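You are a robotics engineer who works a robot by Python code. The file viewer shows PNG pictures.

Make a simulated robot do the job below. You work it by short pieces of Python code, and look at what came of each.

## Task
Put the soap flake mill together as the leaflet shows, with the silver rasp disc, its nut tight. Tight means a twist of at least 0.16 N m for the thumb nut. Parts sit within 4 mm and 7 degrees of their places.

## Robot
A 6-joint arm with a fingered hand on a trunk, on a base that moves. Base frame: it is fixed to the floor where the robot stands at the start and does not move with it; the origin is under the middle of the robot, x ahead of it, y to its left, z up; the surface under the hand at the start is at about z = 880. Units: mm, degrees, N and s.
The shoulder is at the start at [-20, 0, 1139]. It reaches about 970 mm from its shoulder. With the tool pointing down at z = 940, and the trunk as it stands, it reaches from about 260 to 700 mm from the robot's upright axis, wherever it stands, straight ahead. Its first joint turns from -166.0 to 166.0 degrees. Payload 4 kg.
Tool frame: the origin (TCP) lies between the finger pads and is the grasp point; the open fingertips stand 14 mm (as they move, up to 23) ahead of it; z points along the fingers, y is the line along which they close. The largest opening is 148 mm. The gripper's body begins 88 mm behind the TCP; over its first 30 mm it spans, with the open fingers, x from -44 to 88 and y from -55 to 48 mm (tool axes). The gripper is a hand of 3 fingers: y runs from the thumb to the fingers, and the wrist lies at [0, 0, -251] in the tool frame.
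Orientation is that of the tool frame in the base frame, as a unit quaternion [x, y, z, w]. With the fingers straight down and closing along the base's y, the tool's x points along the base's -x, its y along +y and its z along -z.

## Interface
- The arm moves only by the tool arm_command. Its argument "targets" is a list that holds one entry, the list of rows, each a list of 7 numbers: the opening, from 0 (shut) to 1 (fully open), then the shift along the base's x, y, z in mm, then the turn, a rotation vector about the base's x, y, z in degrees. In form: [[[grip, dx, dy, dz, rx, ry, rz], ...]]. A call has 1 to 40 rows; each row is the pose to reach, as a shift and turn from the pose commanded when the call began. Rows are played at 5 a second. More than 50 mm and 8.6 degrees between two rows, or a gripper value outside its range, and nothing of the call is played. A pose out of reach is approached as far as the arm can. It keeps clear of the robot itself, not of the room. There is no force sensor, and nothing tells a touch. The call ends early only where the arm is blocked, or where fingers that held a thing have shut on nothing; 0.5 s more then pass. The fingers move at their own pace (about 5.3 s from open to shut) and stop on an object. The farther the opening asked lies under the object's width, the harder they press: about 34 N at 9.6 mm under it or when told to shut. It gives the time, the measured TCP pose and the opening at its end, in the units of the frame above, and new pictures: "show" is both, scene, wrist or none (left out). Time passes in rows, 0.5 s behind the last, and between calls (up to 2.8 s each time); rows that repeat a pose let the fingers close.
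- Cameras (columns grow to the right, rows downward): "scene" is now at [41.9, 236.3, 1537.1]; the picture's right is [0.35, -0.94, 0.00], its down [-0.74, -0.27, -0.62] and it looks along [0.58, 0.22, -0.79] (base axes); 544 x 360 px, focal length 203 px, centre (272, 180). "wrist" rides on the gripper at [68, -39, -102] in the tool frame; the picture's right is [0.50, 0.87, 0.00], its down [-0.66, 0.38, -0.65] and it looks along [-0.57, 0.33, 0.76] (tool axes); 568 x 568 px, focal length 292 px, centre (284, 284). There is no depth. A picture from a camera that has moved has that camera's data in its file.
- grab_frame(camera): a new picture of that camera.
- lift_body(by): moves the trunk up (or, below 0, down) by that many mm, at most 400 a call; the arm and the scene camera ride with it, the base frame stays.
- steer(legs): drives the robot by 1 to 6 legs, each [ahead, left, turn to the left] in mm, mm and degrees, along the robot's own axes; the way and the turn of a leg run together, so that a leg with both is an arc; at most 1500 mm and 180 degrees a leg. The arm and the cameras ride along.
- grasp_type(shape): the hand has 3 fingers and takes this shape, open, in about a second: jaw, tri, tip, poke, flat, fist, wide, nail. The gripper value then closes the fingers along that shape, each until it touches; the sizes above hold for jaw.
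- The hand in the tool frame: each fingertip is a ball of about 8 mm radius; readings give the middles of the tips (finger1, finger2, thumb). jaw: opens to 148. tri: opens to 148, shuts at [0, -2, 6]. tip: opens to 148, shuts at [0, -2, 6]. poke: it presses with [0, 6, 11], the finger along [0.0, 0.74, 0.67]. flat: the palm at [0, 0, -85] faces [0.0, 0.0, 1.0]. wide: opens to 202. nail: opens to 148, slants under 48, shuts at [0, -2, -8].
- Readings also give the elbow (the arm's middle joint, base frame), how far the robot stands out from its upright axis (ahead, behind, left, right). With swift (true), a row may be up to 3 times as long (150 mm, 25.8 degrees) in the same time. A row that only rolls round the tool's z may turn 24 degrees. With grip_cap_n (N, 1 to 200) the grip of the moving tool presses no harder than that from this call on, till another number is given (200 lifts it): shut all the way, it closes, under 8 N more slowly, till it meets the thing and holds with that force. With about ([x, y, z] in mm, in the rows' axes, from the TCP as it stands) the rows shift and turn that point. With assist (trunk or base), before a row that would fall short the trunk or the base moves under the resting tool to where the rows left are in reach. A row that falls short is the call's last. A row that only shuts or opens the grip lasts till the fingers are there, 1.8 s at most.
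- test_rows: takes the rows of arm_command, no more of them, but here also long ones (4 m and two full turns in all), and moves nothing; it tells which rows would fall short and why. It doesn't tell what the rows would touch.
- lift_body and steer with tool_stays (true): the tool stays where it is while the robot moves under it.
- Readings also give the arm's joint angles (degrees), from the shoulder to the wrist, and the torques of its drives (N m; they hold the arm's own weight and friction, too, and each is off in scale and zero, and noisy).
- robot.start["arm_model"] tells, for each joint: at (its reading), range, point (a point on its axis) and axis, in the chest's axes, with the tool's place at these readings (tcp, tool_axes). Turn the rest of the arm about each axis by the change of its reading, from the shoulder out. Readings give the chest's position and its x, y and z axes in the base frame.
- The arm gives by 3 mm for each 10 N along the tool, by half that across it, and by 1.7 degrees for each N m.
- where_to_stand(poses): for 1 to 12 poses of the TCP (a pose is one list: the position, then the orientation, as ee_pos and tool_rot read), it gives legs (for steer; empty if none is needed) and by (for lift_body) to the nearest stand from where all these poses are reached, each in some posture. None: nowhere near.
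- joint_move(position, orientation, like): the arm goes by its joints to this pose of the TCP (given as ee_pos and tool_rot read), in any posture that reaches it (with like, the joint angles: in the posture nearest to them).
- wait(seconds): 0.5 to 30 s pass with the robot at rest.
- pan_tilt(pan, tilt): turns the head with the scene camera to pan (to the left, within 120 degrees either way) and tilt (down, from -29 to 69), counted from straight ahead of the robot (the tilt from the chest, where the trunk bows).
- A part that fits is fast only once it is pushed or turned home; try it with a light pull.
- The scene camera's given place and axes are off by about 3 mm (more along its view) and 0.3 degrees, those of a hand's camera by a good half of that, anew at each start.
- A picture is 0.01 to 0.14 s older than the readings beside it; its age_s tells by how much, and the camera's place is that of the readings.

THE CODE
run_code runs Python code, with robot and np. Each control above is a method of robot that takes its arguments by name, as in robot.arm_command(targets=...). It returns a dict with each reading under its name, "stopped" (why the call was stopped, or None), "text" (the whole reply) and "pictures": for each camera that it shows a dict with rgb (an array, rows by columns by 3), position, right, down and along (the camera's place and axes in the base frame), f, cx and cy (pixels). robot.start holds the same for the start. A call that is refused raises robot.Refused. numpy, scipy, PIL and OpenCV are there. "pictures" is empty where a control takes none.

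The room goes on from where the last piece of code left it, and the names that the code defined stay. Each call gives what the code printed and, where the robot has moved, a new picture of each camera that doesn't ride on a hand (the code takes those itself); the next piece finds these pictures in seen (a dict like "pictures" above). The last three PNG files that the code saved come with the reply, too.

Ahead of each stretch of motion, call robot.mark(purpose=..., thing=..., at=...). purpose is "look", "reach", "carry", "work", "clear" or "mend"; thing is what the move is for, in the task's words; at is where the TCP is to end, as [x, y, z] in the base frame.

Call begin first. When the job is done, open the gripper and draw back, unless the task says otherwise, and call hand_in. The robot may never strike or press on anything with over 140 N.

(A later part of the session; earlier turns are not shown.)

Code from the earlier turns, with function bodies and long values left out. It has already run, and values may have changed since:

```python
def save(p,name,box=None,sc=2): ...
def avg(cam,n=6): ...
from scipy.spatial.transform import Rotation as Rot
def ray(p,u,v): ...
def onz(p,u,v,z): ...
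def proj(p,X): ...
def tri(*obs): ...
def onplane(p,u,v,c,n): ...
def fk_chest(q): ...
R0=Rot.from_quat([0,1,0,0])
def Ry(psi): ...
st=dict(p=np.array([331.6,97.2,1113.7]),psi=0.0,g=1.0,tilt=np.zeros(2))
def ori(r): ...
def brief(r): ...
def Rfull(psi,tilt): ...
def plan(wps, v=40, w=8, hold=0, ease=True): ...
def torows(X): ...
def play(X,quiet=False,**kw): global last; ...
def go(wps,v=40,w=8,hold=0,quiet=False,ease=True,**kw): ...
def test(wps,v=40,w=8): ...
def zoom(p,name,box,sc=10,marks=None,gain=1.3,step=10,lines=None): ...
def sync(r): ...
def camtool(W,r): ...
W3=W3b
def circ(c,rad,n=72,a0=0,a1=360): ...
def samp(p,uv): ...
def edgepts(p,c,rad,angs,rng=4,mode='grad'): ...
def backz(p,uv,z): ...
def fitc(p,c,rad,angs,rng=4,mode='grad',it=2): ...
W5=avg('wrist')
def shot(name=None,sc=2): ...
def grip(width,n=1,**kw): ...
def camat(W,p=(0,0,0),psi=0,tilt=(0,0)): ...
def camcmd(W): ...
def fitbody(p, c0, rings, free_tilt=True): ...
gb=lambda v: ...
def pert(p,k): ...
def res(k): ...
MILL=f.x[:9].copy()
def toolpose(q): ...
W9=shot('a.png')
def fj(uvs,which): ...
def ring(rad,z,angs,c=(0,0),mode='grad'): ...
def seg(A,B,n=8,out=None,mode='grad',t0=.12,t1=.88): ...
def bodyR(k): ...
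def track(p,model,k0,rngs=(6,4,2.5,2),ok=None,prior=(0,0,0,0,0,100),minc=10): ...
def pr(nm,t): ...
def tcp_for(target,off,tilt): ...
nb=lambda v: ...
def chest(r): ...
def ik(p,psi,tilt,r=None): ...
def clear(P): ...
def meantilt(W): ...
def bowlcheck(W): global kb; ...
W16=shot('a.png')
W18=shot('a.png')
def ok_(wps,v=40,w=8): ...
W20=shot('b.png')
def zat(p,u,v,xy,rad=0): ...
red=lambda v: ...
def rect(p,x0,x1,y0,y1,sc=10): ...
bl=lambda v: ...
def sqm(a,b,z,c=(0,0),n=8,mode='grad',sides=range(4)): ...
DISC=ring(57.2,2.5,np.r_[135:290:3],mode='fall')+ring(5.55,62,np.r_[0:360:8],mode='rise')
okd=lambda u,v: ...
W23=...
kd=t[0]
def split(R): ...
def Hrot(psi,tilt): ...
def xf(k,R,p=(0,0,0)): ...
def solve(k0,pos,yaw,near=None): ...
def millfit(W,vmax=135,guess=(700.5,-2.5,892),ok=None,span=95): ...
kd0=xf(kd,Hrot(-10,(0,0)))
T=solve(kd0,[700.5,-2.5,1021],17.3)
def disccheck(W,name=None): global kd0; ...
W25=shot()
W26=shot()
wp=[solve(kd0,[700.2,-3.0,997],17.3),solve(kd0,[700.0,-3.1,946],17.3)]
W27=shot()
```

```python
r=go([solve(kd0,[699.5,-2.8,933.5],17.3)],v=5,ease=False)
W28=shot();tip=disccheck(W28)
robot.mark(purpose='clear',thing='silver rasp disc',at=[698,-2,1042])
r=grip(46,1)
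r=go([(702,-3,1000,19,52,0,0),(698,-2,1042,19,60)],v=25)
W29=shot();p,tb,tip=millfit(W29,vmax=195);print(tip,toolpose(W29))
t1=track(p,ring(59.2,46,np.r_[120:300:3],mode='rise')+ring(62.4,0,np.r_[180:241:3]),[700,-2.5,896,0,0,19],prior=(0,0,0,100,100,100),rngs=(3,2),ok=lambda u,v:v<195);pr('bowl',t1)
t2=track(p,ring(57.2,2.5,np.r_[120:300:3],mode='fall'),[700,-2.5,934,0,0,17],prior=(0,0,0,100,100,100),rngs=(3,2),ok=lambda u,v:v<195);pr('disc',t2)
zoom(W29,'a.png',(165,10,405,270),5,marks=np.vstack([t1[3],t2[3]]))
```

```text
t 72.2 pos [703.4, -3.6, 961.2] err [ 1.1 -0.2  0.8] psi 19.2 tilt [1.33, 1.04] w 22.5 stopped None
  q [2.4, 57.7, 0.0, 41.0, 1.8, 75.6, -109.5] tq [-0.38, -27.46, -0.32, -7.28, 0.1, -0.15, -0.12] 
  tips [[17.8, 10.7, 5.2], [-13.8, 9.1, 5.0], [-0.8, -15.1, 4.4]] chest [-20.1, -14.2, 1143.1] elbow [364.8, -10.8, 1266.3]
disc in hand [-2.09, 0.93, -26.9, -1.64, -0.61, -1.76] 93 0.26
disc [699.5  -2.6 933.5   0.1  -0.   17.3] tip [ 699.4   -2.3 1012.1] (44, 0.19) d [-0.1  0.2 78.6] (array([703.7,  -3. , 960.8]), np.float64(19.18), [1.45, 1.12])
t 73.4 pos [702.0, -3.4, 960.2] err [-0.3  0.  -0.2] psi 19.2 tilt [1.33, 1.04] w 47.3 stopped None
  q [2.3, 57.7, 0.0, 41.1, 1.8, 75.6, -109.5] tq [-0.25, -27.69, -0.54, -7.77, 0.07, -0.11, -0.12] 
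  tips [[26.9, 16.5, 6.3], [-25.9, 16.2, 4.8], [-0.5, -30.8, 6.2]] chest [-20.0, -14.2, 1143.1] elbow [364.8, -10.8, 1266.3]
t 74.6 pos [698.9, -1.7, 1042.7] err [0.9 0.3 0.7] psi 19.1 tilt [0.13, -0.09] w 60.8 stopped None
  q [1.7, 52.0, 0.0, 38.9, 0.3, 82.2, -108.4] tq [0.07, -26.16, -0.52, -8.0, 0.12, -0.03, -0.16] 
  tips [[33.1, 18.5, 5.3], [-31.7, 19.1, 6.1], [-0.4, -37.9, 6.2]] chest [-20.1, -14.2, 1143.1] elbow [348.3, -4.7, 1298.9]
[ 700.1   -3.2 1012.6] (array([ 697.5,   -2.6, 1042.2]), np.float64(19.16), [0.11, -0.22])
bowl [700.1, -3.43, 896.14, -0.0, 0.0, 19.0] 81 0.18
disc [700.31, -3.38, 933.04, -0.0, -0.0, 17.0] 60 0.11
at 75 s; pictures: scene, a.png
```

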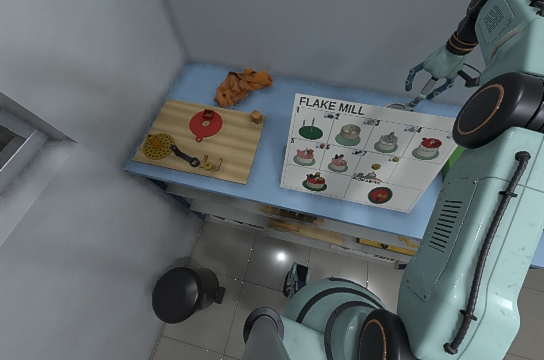

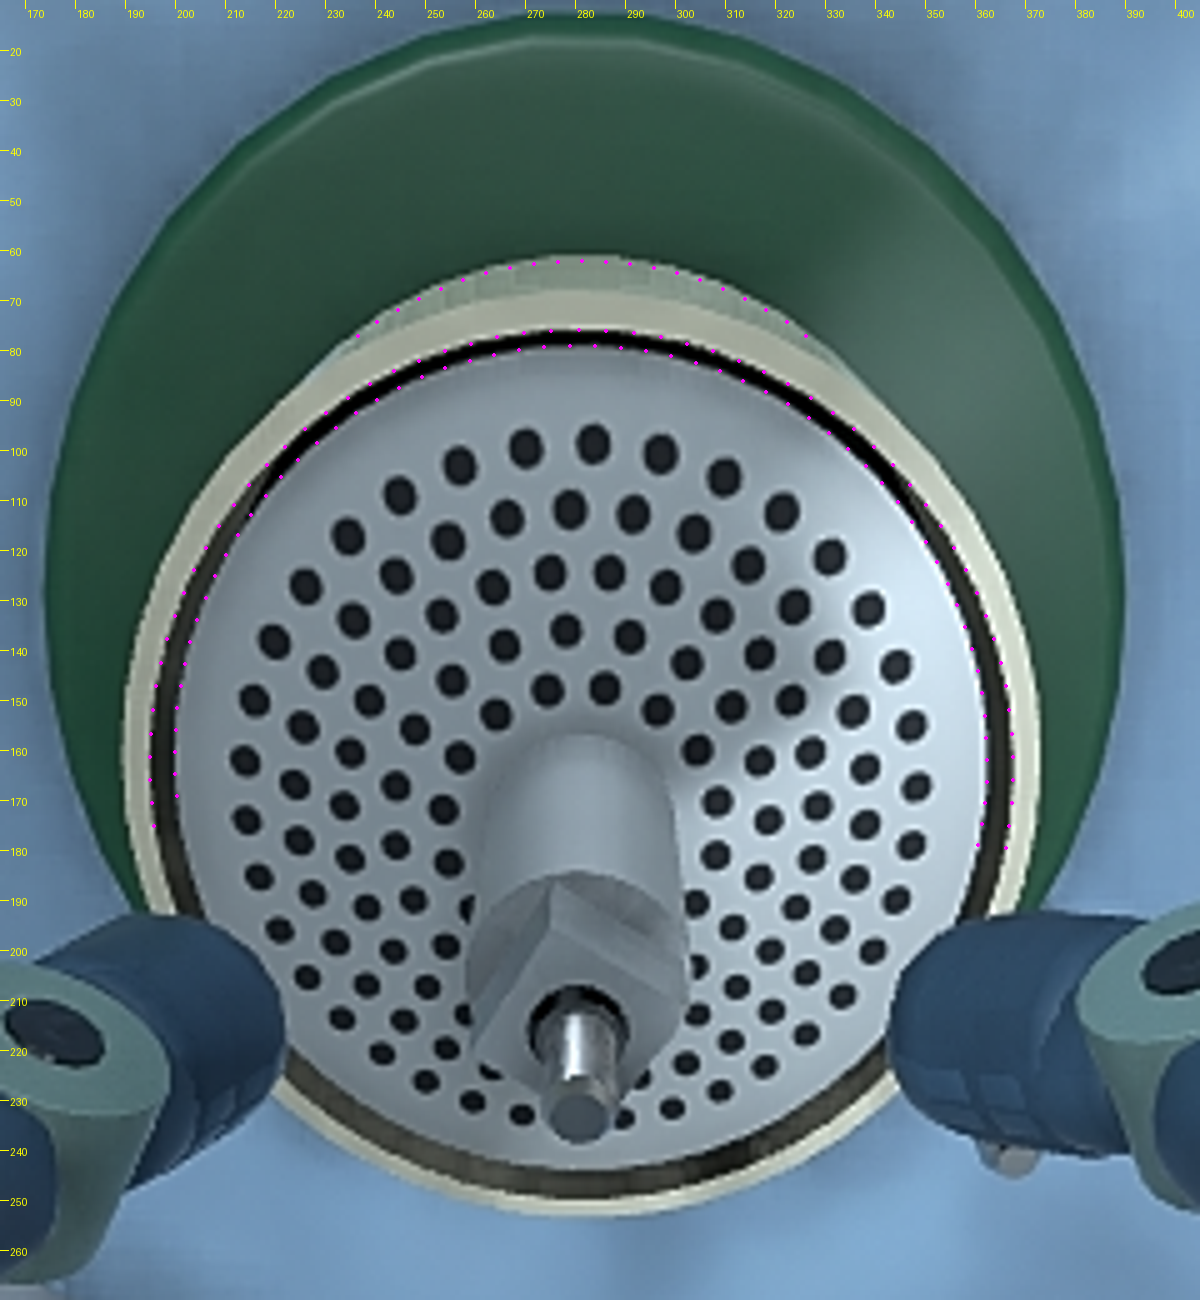

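```python
robot.mark(purpose='reach',thing='red lid',at=[468,666,909])
wp=[(680,110,1052,12,66),(625,300,1050,2),(552,432,1040,-10),(470,482,1015,-19.8,68)]
ok_(wp);r=go(wp)
W30=shot('b.png')
r=robot.steer(legs=[[-18.3,165,0]]);last=r;print(r['stopped'],r['robot x, y, heading']);sync(r);brief(r)
W31=shot('a.png');print(toolpose(W31))
```

```text
t 78.0 pos [470.4, 481.3, 1015.2] err [ 0.4 -0.7  0.2] psi -19.7 tilt [-0.15, -0.21] w 67.3 stopped None
  q [-45.8, 50.9, 0.0, 49.5, -5.2, 74.9, -21.0] tq [-1.83, -25.82, -0.3, -7.98, 0.12, -0.02, -0.16] 
  tips [[35.8, 21.1, 5.8], [-36.3, 21.2, 6.1], [0.0, -41.3, 5.7]] chest [-20.2, -14.2, 1143.1] elbow [241.9, 223.3, 1320.2]
None [5.7, 159.5, 2.4]
t 80.0 pos [444.2, 652.1, 1013.6] err [0. 0. 0.] psi -19.9 tilt [-0.17, -0.32] w 67.3 stopped None
  q [-45.8, 51.1, 0.0, 49.2, -5.2, 75.0, -20.6] tq [-1.76, -26.24, -0.46, -7.99, 0.01, -0.02, -0.11] 
  tips [[35.8, 21.1, 5.8], [-36.3, 21.2, 6.1], [0.0, -41.3, 5.7]] chest [-44.9, 157.2, 1144.0] elbow [217.5, 392.2, 1320.1]
(array([ 445.4,  653. , 1014.4]), np.float64(-20.03), [-0.23, -0.13])
at 80 s; pictures: scene, b.png, a.png
```

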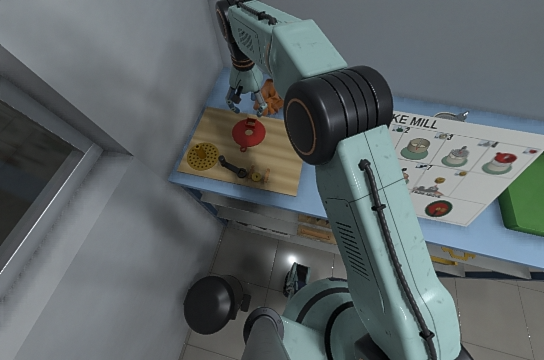

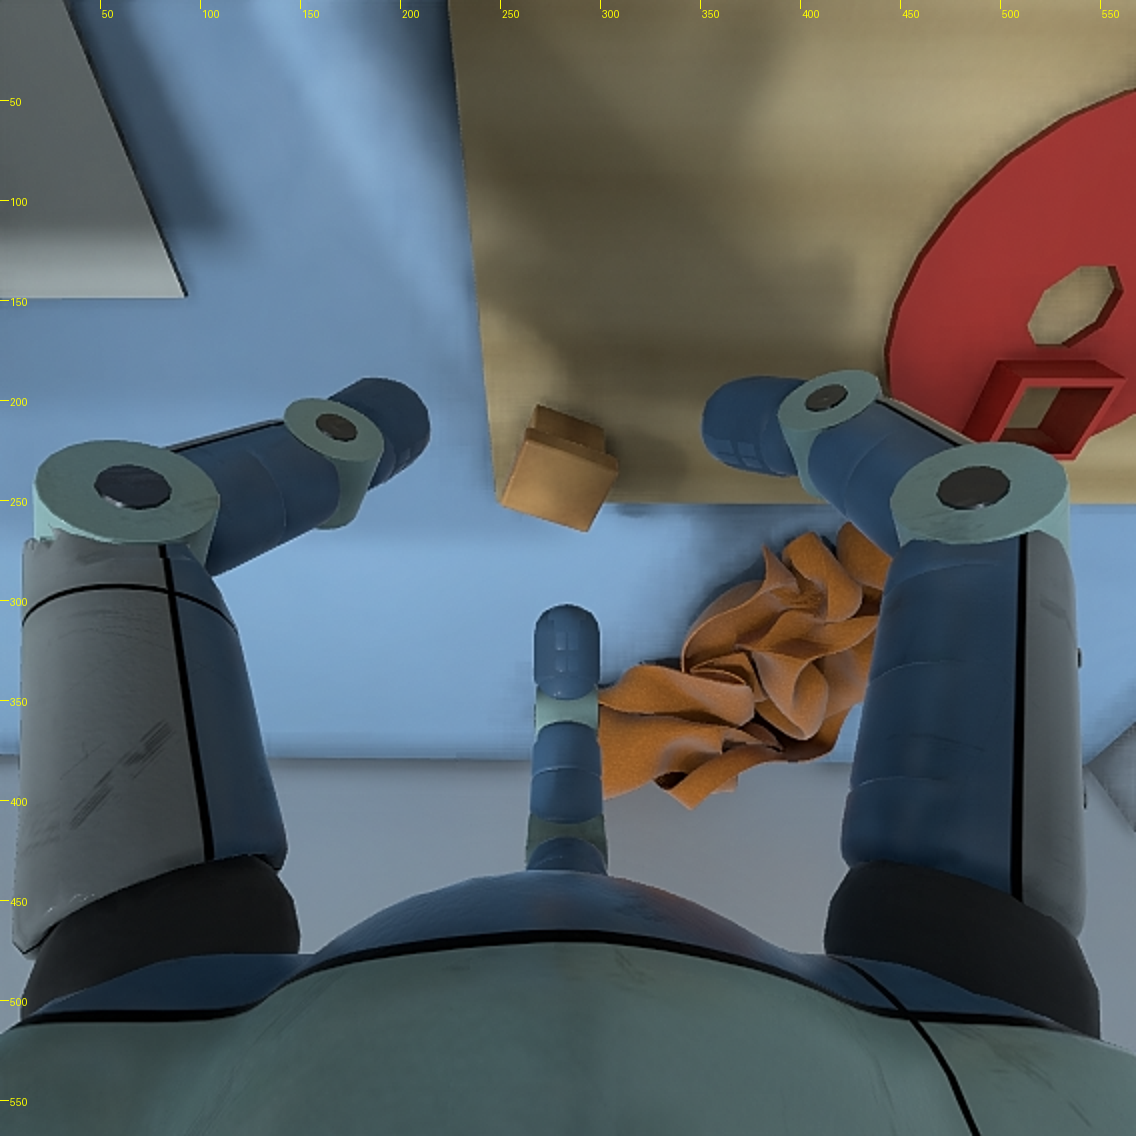

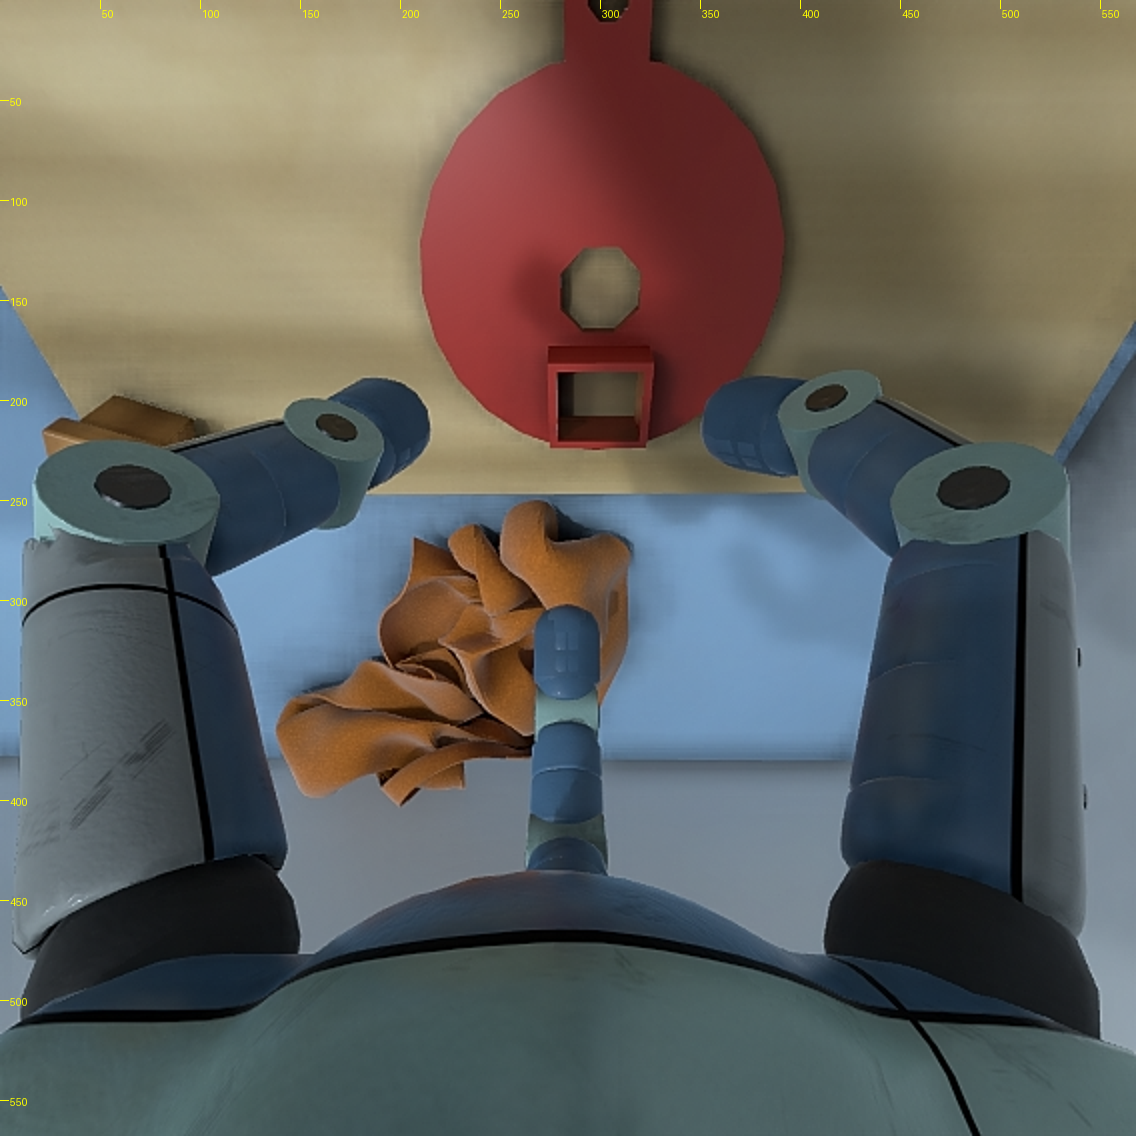

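```python
def poly(R,nv,z,a0,n=4,mode='grad',c=(0,0),sides=None):
    P=[np.array([c[0]+R*np.cos(a),c[1]+R*np.sin(a),z]) for a in np.radians(a0+np.arange(nv)*360/nv)]
    return sum([seg(P[i],P[(i+1)%nv],n,mode=mode,t0=.2,t1=.8) for i in (range(nv) if sides is None else sides)],[])
redn=lambda v:200*(v[:,0]-v[:,1])/(v[:,0]+v[:,1]+40)
nredn=lambda v:-redn(v)
def lidmodel(R=63.5,ro=15.5,cx=36,a=34,b=38.4,w=3.2,h=16.5):
    return ring(R,0,np.r_[35:165:3,198:326:3],mode=redn)+poly(ro,8,0,22.5,mode=nredn)+sqm(a-2*w,b-2*w,h,(cx,0),mode=lambda v:-red(v))+seg([-64.5,-12,0],[-73,-12,0],3,out=[0,-1,0],mode=redn)+seg([-64.5,12,0],[-73,12,0],3,out=[0,1,0],mode=redn)
LID=lidmodel()
for nm,p in (('W20',W20),('W23',W23),('W30',W30),('W31',W31),('W5',W5),('W31c',camcmd(W31))):
    t=track(p,LID,[428,659.5,894,0,0,10.2],prior=(0,0,0,100,100,0));pr(nm,t)
print(tri((W30,511,188.5),(W31,273.8,181.5)),tri((W30,564,189),(W31,327.5,181.5)),tri((W30,498.5,180),(W31,274.3,173)))
zoom(W31,'a.png',(200,0,400,235),5.5,marks=t[3])
```

```text
W20 [428.94, 659.44, 895.68, -0.0, 0.0, 9.86] 128 0.23
W23 [428.25, 659.73, 895.24, 0.0, 0.0, 9.9] 90 0.23
W30 [426.63, 657.16, 897.95, 0.0, -0.0, 12.87] 86 0.43
W31 [427.84, 660.62, 894.15, -0.0, 0.0, 10.17] 143 0.24
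W5 [427.08, 659.98, 893.75, 0.0, 0.0, 12.44] 128 0.22
W31c [426.99, 659.85, 893.27, -0.0, 0.0, 10.27] 144 0.25
(array([449.2, 645.2, 912. ]), [0.2, 0.2]) (array([442.3, 682.5, 912.8]), [0.2, 0.2]) (array([449.2, 645. , 895.8]), [0.2, 0.2])
at 80 s; pictures: a.png
```

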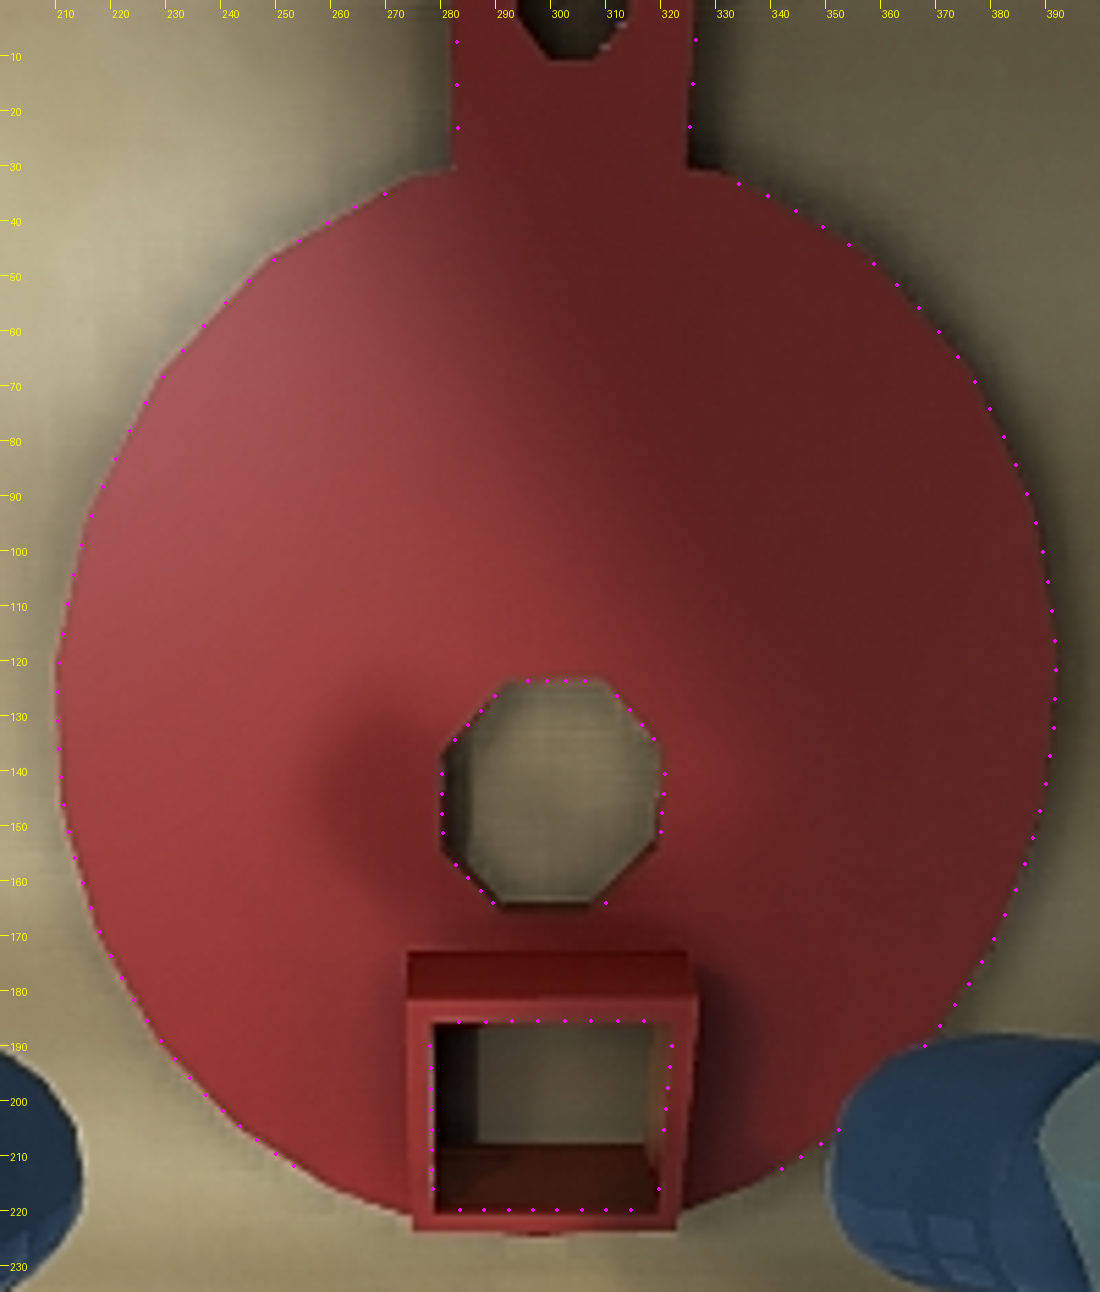

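```python
LID=poly(63.9,24,0,7.5,3,redn,sides=[i for i in range(2,21) if i!=11])+poly(15.5,8,0,22.5,mode=nredn,sides=range(1,6))+poly(15.5,8,0,22.5,mode='rise',sides=(6,7,0))+sqm(27.6,32,16.5,(36,0),mode=lambda v:-red(v))
wp=[(464,665,965,-19.8,68,0,0),(466.5,666,915,-19.8,64)];ok_(wp,v=22)
r=go(wp,v=22)
W32=shot();p=camat(W32,st['p'],st['psi'],meantilt(W32))
okl=lambda u,v:v<190 or 235<u<335
t=track(p,LID,[427,660,894,0,0,10.2],prior=(0,0,0,100,100,0),ok=okl,rngs=(9,6,3,2));pr('lid',t);print(toolpose(W32))
zoom(W32,'a.png',(0,0,568,450),2.4,marks=t[3],step=50)
```

```text
t 81.6 pos [468.1, 665.0, 917.4] err [ 1.6 -1.   2.4] psi -20.1 tilt [0.27, 0.19] w 62.5 stopped None
  q [-44.3, 63.2, 0.0, 40.9, -4.6, 71.1, -21.9] tq [-2.86, -28.25, -0.57, -8.09, -0.01, -0.06, -0.12] 
  tips [[35.1, 19.4, 6.2], [-35.3, 19.3, 6.0], [0.0, -40.1, 5.8]] chest [-44.4, 155.3, 1143.0] elbow [238.7, 411.2, 1242.1]
lid [425.88, 661.95, 892.09, -0.0, -0.0, 10.62] 69 0.31
(array([468.5, 664.2, 917.8]), np.float64(-20.03), [0.29, 0.23])
at 82 s; pictures: scene, a.png
```

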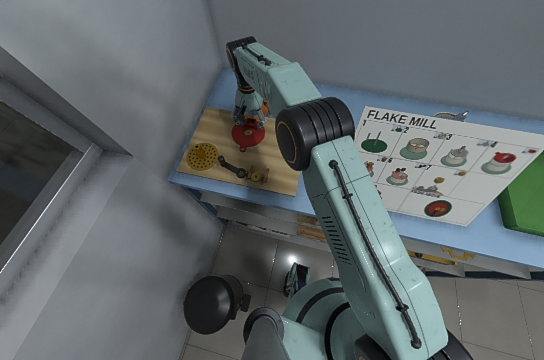

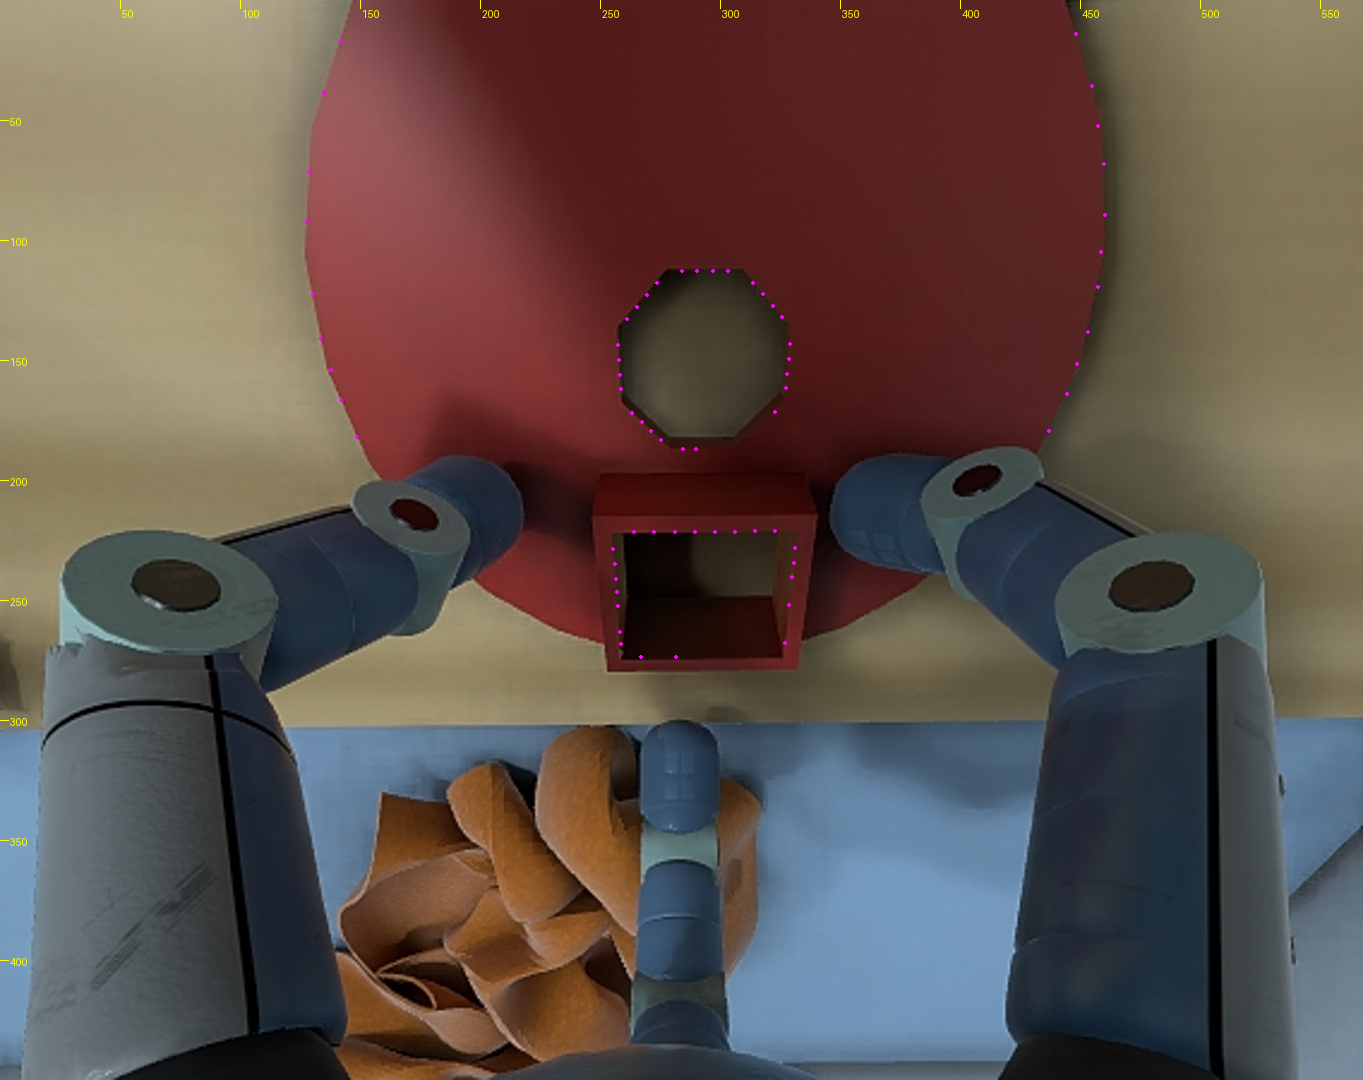

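```python
r=go([(465.3,668.6,906.5,-19.5,58)],v=5,ease=False)
r=grip(0,2)
def lidhand(W,k,name=None,extra=None):
    t=track(camat(W),LID,k,prior=(0,)*6,ok=okl,rngs=(9,6,3,2),minc=6);pr('lid in hand',t)
    if name: zoom(W,name,(0,0,568,450),2.4,marks=t[3] if extra is None else np.vstack([t[3],extra]),step=50)
    return t[0]
W33=shot();kl0=lidhand(W33,[-34.6,-20,-14.5,0,0,30],'a.png')
```

```text
t 82.5 pos [466.8, 667.8, 910.3] err [ 1.5 -0.8  3.8] psi -19.5 tilt [0.26, 0.19] w 54.4 stopped None
  q [-44.4, 64.2, 0.0, 40.0, -4.6, 71.0, -22.3] tq [-2.56, -23.66, -0.5, -5.95, -0.02, -0.11, -0.11] 
  tips [[30.2, 17.1, 6.2], [-29.3, 17.1, 5.8], [-0.1, -34.3, 6.8]] chest [-44.7, 154.9, 1143.0] elbow [238.9, 415.0, 1235.8]
t 84.2 pos [466.4, 667.6, 910.9] err [ 1.1 -1.   4.4] psi -19.5 tilt [0.28, 0.3] w 37.3 stopped None
  q [-44.4, 64.3, 0.0, 39.8, -4.5, 71.1, -22.4] tq [-2.95, -24.35, -0.37, -6.29, 0.28, -0.05, -0.1] 
  tips [[23.6, 16.5, 4.6], [-14.5, 9.7, 4.3], [0.2, -22.7, 3.7]] chest [-44.5, 155.0, 1143.0] elbow [238.2, 414.8, 1237.9]
lid in hand [-36.2, -17.46, -16.07, -0.13, -1.09, 27.55] 78 0.31
at 84 s; pictures: scene, a.png
```

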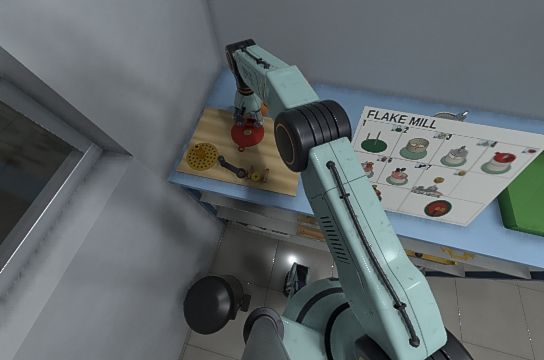

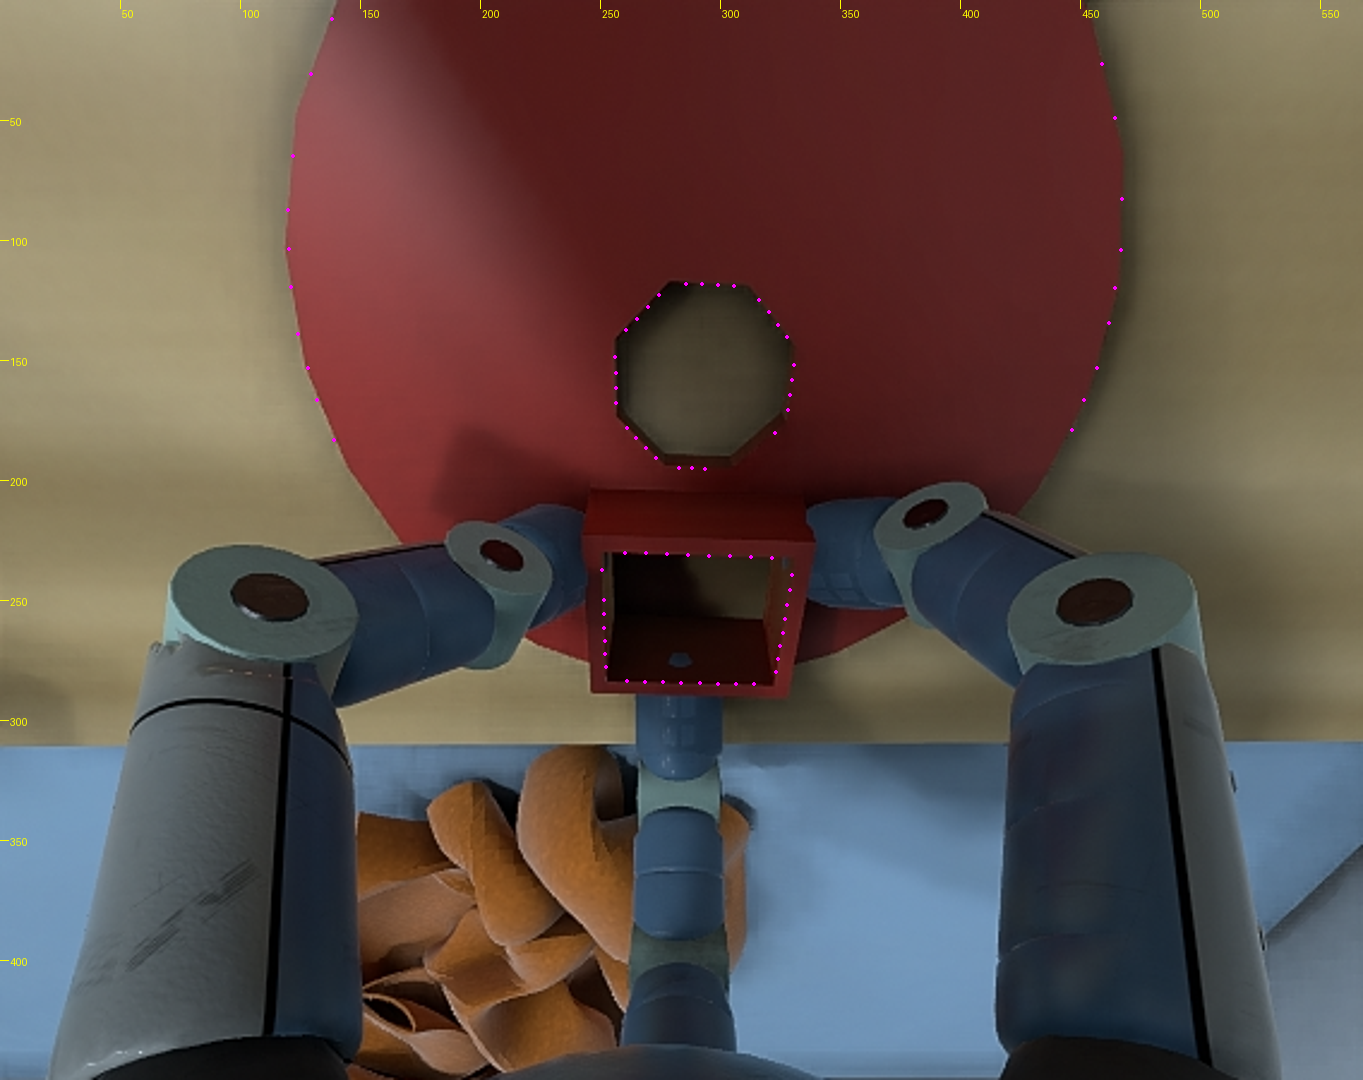

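```python
robot.mark(purpose='carry',thing='red lid',at=[712,-41,961])
r=go([(464,668,925),(440,660,962)],v=10)
W34=shot();kl0=lidhand(W34,kl0,'a.png')
```

```text
t 86.2 pos [441.1, 660.1, 963.6] err [1.1 0.1 1.6] psi -19.6 tilt [0.25, 0.07] w 35.8 stopped None
  q [-46.0, 54.4, 0.0, 51.2, -4.9, 69.5, -20.5] tq [-2.35, -26.61, -0.57, -8.02, 0.18, -0.02, -0.15] 
  tips [[25.4, 14.3, 5.1], [-13.1, 9.0, 2.5], [0.0, -24.0, 4.3]] chest [-44.4, 155.3, 1143.0] elbow [220.1, 402.0, 1298.7]
lid in hand [-36.14, -20.59, -19.07, 1.69, -3.98, 31.58] 67 0.25
at 86 s; pictures: scene, a.png
```

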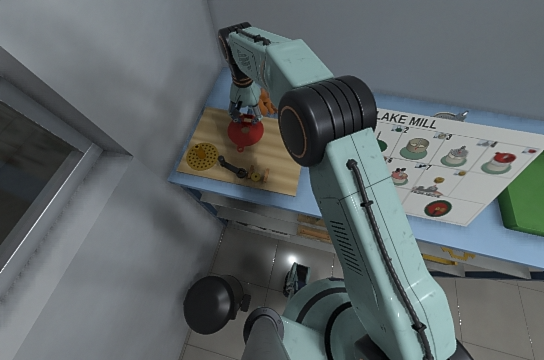

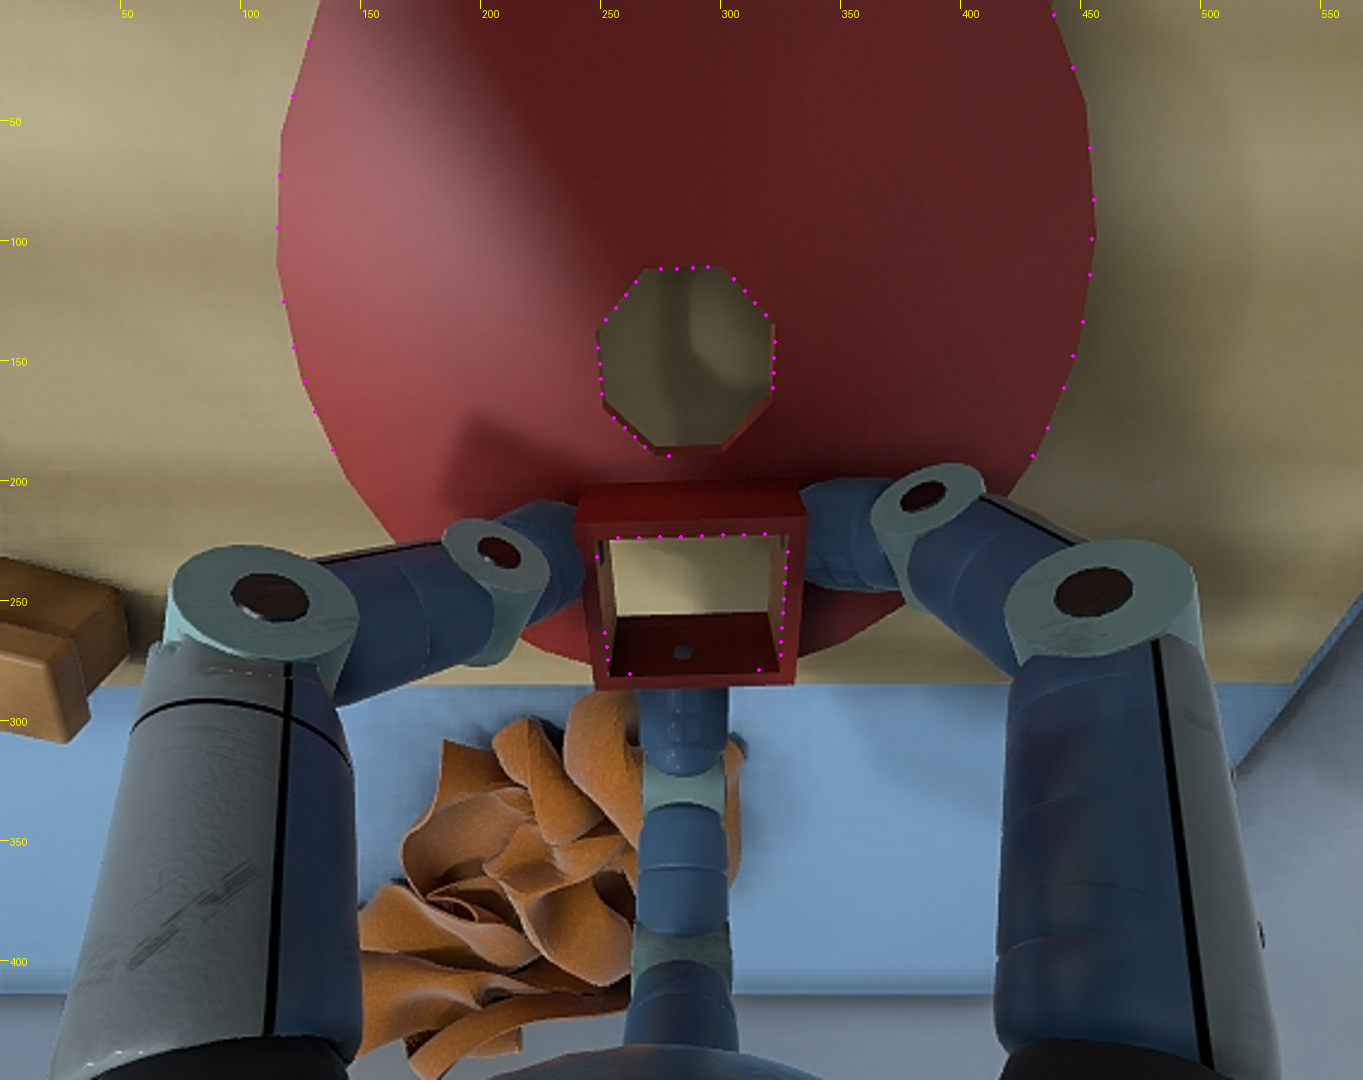

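```python
pt=[tri((W9,*a),(W5,*b)) for a,b in (((501.5,202.7),(133,279)),((541,181.5),(155.3,261)),((548,211),(192.8,287.3)),((511,230),(170,304.2)))]
print(pt);print('foot',tri((W9,513,171),(W5,170.7,239.7)))
assert np.mean([q[0][2] for q in pt])<930
r=robot.steer(legs=[[21.5,-180,0]]);last=r;print(r['stopped'],r['robot x, y, heading']);sync(r);brief(r)
W35=shot();kl0=lidhand(W35,kl0,'a.png')
```

```text
[(array([528.5, 464.1, 927.1]), [0.1, 0.1]), (array([498.3, 470.2, 927.7]), [0.2, 0.2]), (array([504.8, 506.1, 926.6]), [0.4, 0.4]), (array([535.5, 500.2, 927. ]), [0.4, 0.4])]
foot (array([501.3, 472.9, 890.6]), [0.0, 0.0])
None [39.6, -19.3, 2.7]
t 89.0 pos [467.9, 484.2, 964.3] err [0. 0. 0.] psi -19.6 tilt [0.25, 0.07] w 35.8 stopped None
  q [-45.9, 54.5, 0.0, 51.2, -4.8, 69.6, -20.6] tq [-2.38, -26.98, -0.58, -7.77, 0.09, -0.04, -0.13] 
  tips [[25.4, 14.3, 5.1], [-14.6, 7.9, 3.1], [0.1, -24.5, 5.1]] chest [-16.7, -19.8, 1142.6] elbow [251.0, 226.4, 1297.9]
lid in hand [-36.12, -20.7, -18.09, 2.37, -3.72, 31.49] 68 0.22
at 89 s; pictures: scene, a.png
```

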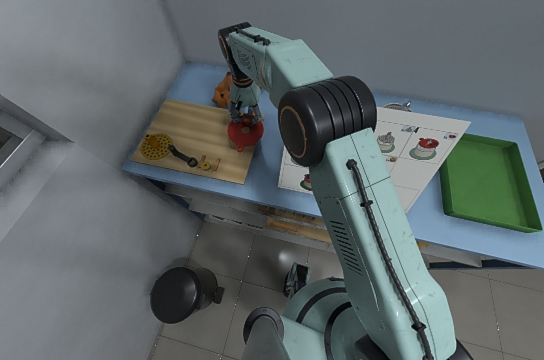

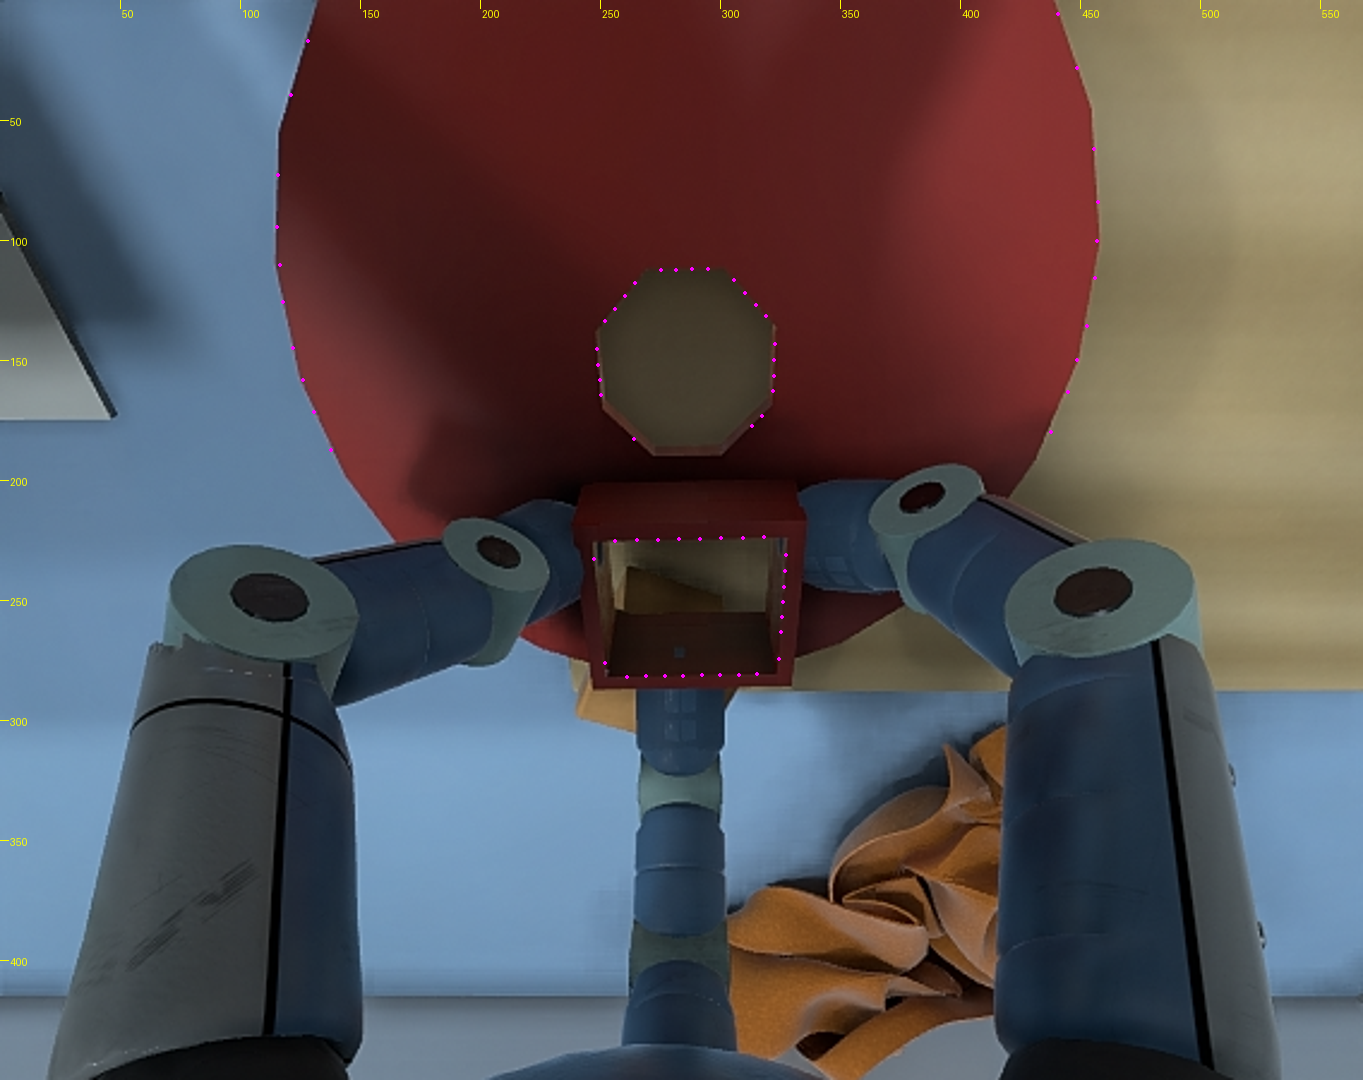

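```python
EAR=np.degrees(np.arctan2(MILL[5]-MILL[1],MILL[4]-MILL[0]));print(EAR)
T=solve(kl0,[700.3,-2.8,1024],EAR-180);print(np.array([x for x in T if x is not None]))
wp=[(535,445,985,-33),(625,295,1015,-62,None,1.5,1),(684,115,T[2]+4,-92,None,3.8,1.2),T];ok_(wp,v=30,w=6)
r=go(wp,v=30,w=6,hold=1)
W36=shot();kl0=lidhand(W36,kl0,'a.png');print(toolpose(W36))
zoom(W36,'b.png',(240,100,330,200),11,gain=2)
```

```text
107.32491972054876
[ 711.9  -44.1 1038.8 -104.2    4.2    1.4]
t 93.9 pos [716.4, -44.4, 1039.6] err [ 4.5 -0.3  0.8] psi -104.3 tilt [4.22, 1.1] w 36.1 stopped None
  q [6.2, 62.5, 0.0, 18.6, 4.8, 93.6, 10.7] tq [-0.37, -28.85, -0.55, -7.57, 0.13, -0.08, -0.12] 
  tips [[25.4, 14.3, 5.1], [-14.1, 7.9, 3.5], [0.1, -24.5, 5.1]] chest [-16.6, -20.0, 1142.6] elbow [376.3, -40.3, 1235.0]
lid in hand [-36.18, -20.49, -17.31, 0.87, -2.46, 30.56] 80 0.26
(array([ 715.6,  -44.3, 1039.8]), np.float64(-104.13), [4.13, 1.11])
at 94 s; pictures: scene, a.png, b.png
```

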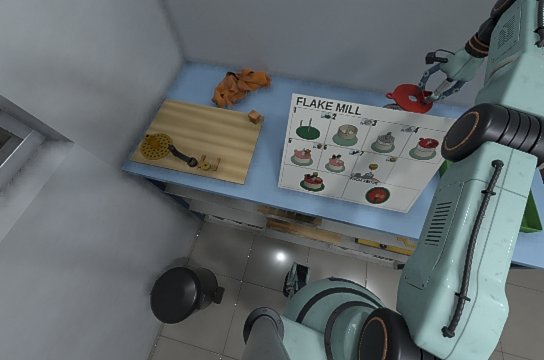

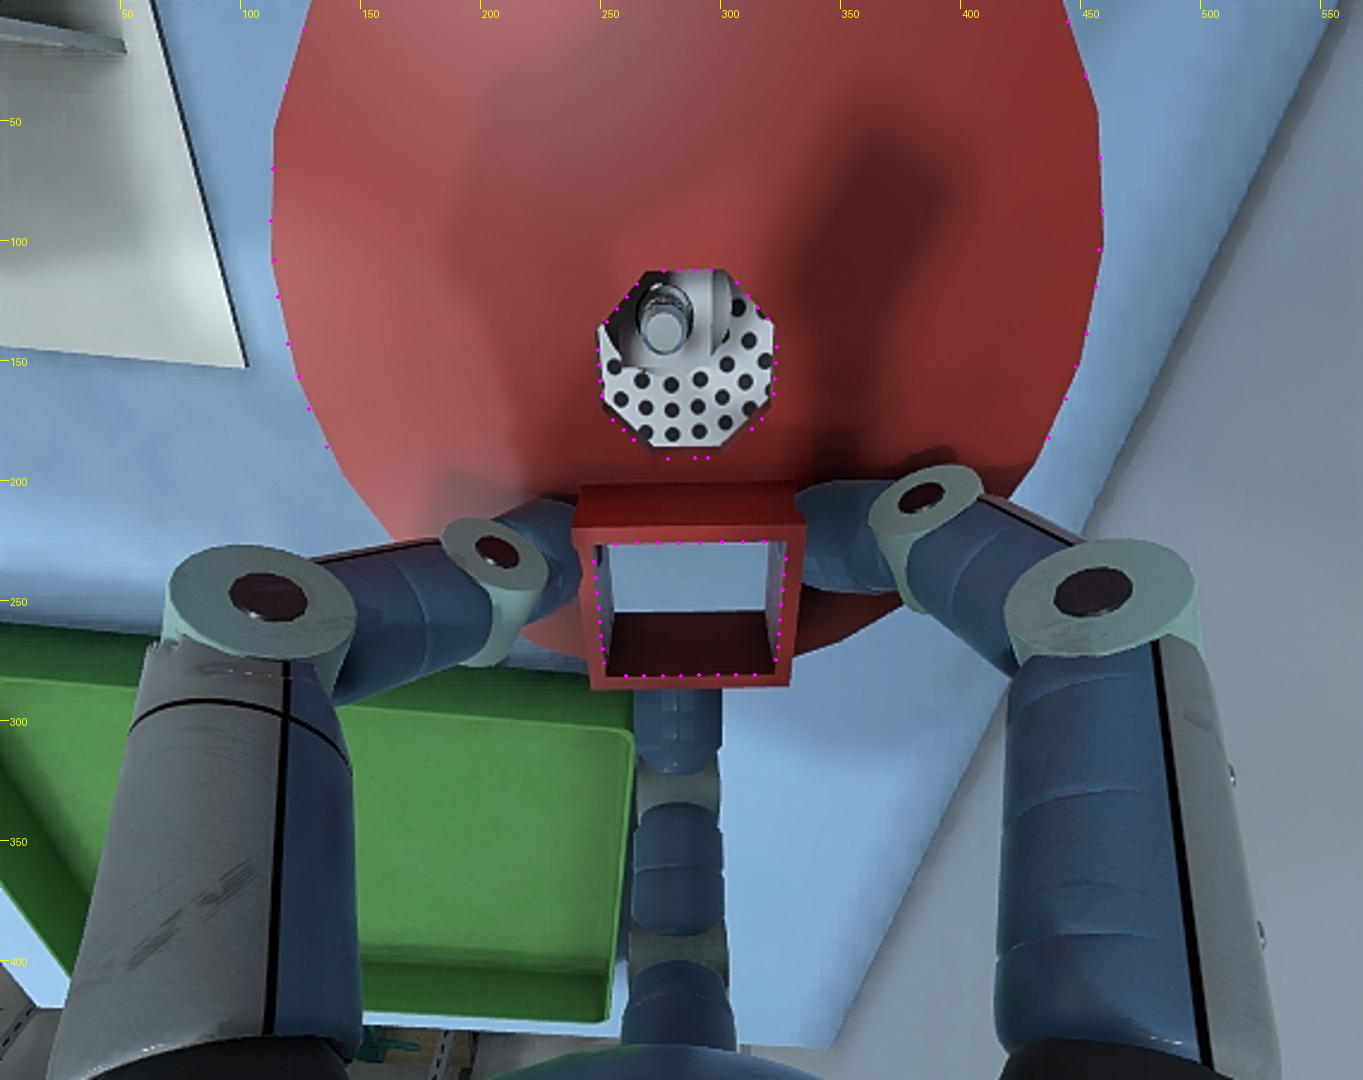

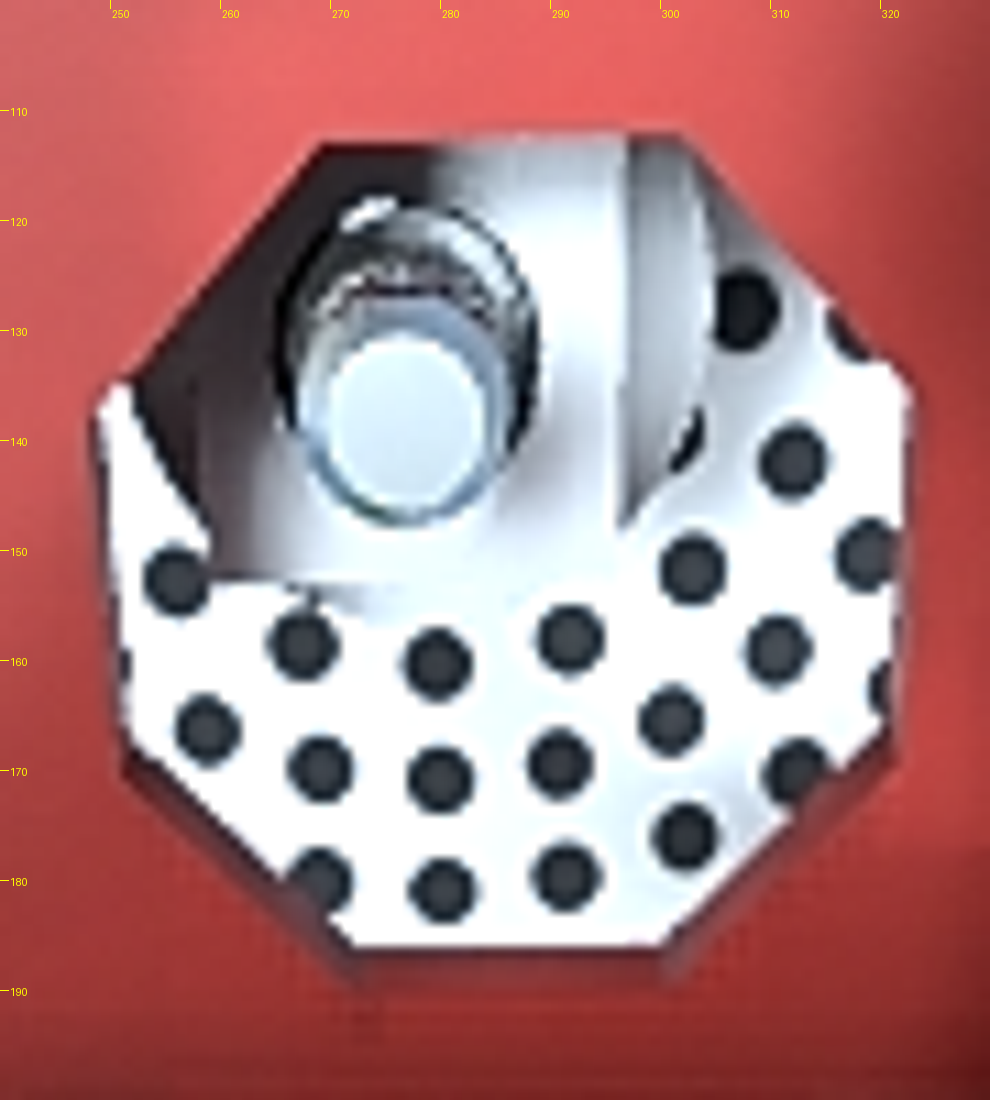

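```python
def camm(W): return camat(W,W['cmd']['p'],W['cmd']['psi'],meantilt(W))
tip=onz(camm(W36),276.9,138.3,1012);print(tip,onz(camm(W36),277,131.5,994))
def lidcheck(W,name=None,zt=1012):
    global kl0,tip
    kl0=lidhand(W,kl0);p=camm(W);kw=xf(kl0,Hrot(st['psi'],meantilt(W)),st['p'])
    print('lid',kw,'ear',kw[:3]+bodyR(kw).apply([-76,0,0]),toolpose(W))
    return p,kw
T=solve(kl0,[tip[0],tip[1],1003],EAR-180);ok_([T],v=6)
r=go([T],v=6)
W37=shot();p,kw=lidcheck(W37)
zoom(W37,'b.png',(240,100,330,200),11,gain=1.5,marks=proj(p,[[tip[0],tip[1],1012],[tip[0],tip[1],994],kw[:3]]))
```

```text
[ 695.8   -0.4 1012. ] [695.5  -0.7 994. ]
t 95.2 pos [709.5, -40.5, 1018.8] err [2.  0.5 0.4] psi -103.3 tilt [2.72, 0.25] w 36.1 stopped None
  q [5.4, 55.9, 0.0, 35.1, 3.5, 82.6, 9.9] tq [-0.18, -27.27, -0.52, -7.78, 0.24, -0.1, -0.16] 
  tips [[25.4, 14.3, 5.1], [-14.1, 7.9, 3.5], [0.1, -24.5, 5.1]] chest [-16.6, -20.0, 1142.6] elbow [364.2, -36.1, 1278.2]
lid in hand [-36.15, -20.66, -17.33, 1.2, -2.32, 30.94] 84 0.35
lid [ 695.6   -0.3 1003.1    0.2   -0.4  -72.3] ear [ 672.5   72.1 1003.1] (array([ 710.3,  -41. , 1019.3]), np.float64(-103.27), [2.86, 0.19])
at 95 s; pictures: scene, b.png
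```

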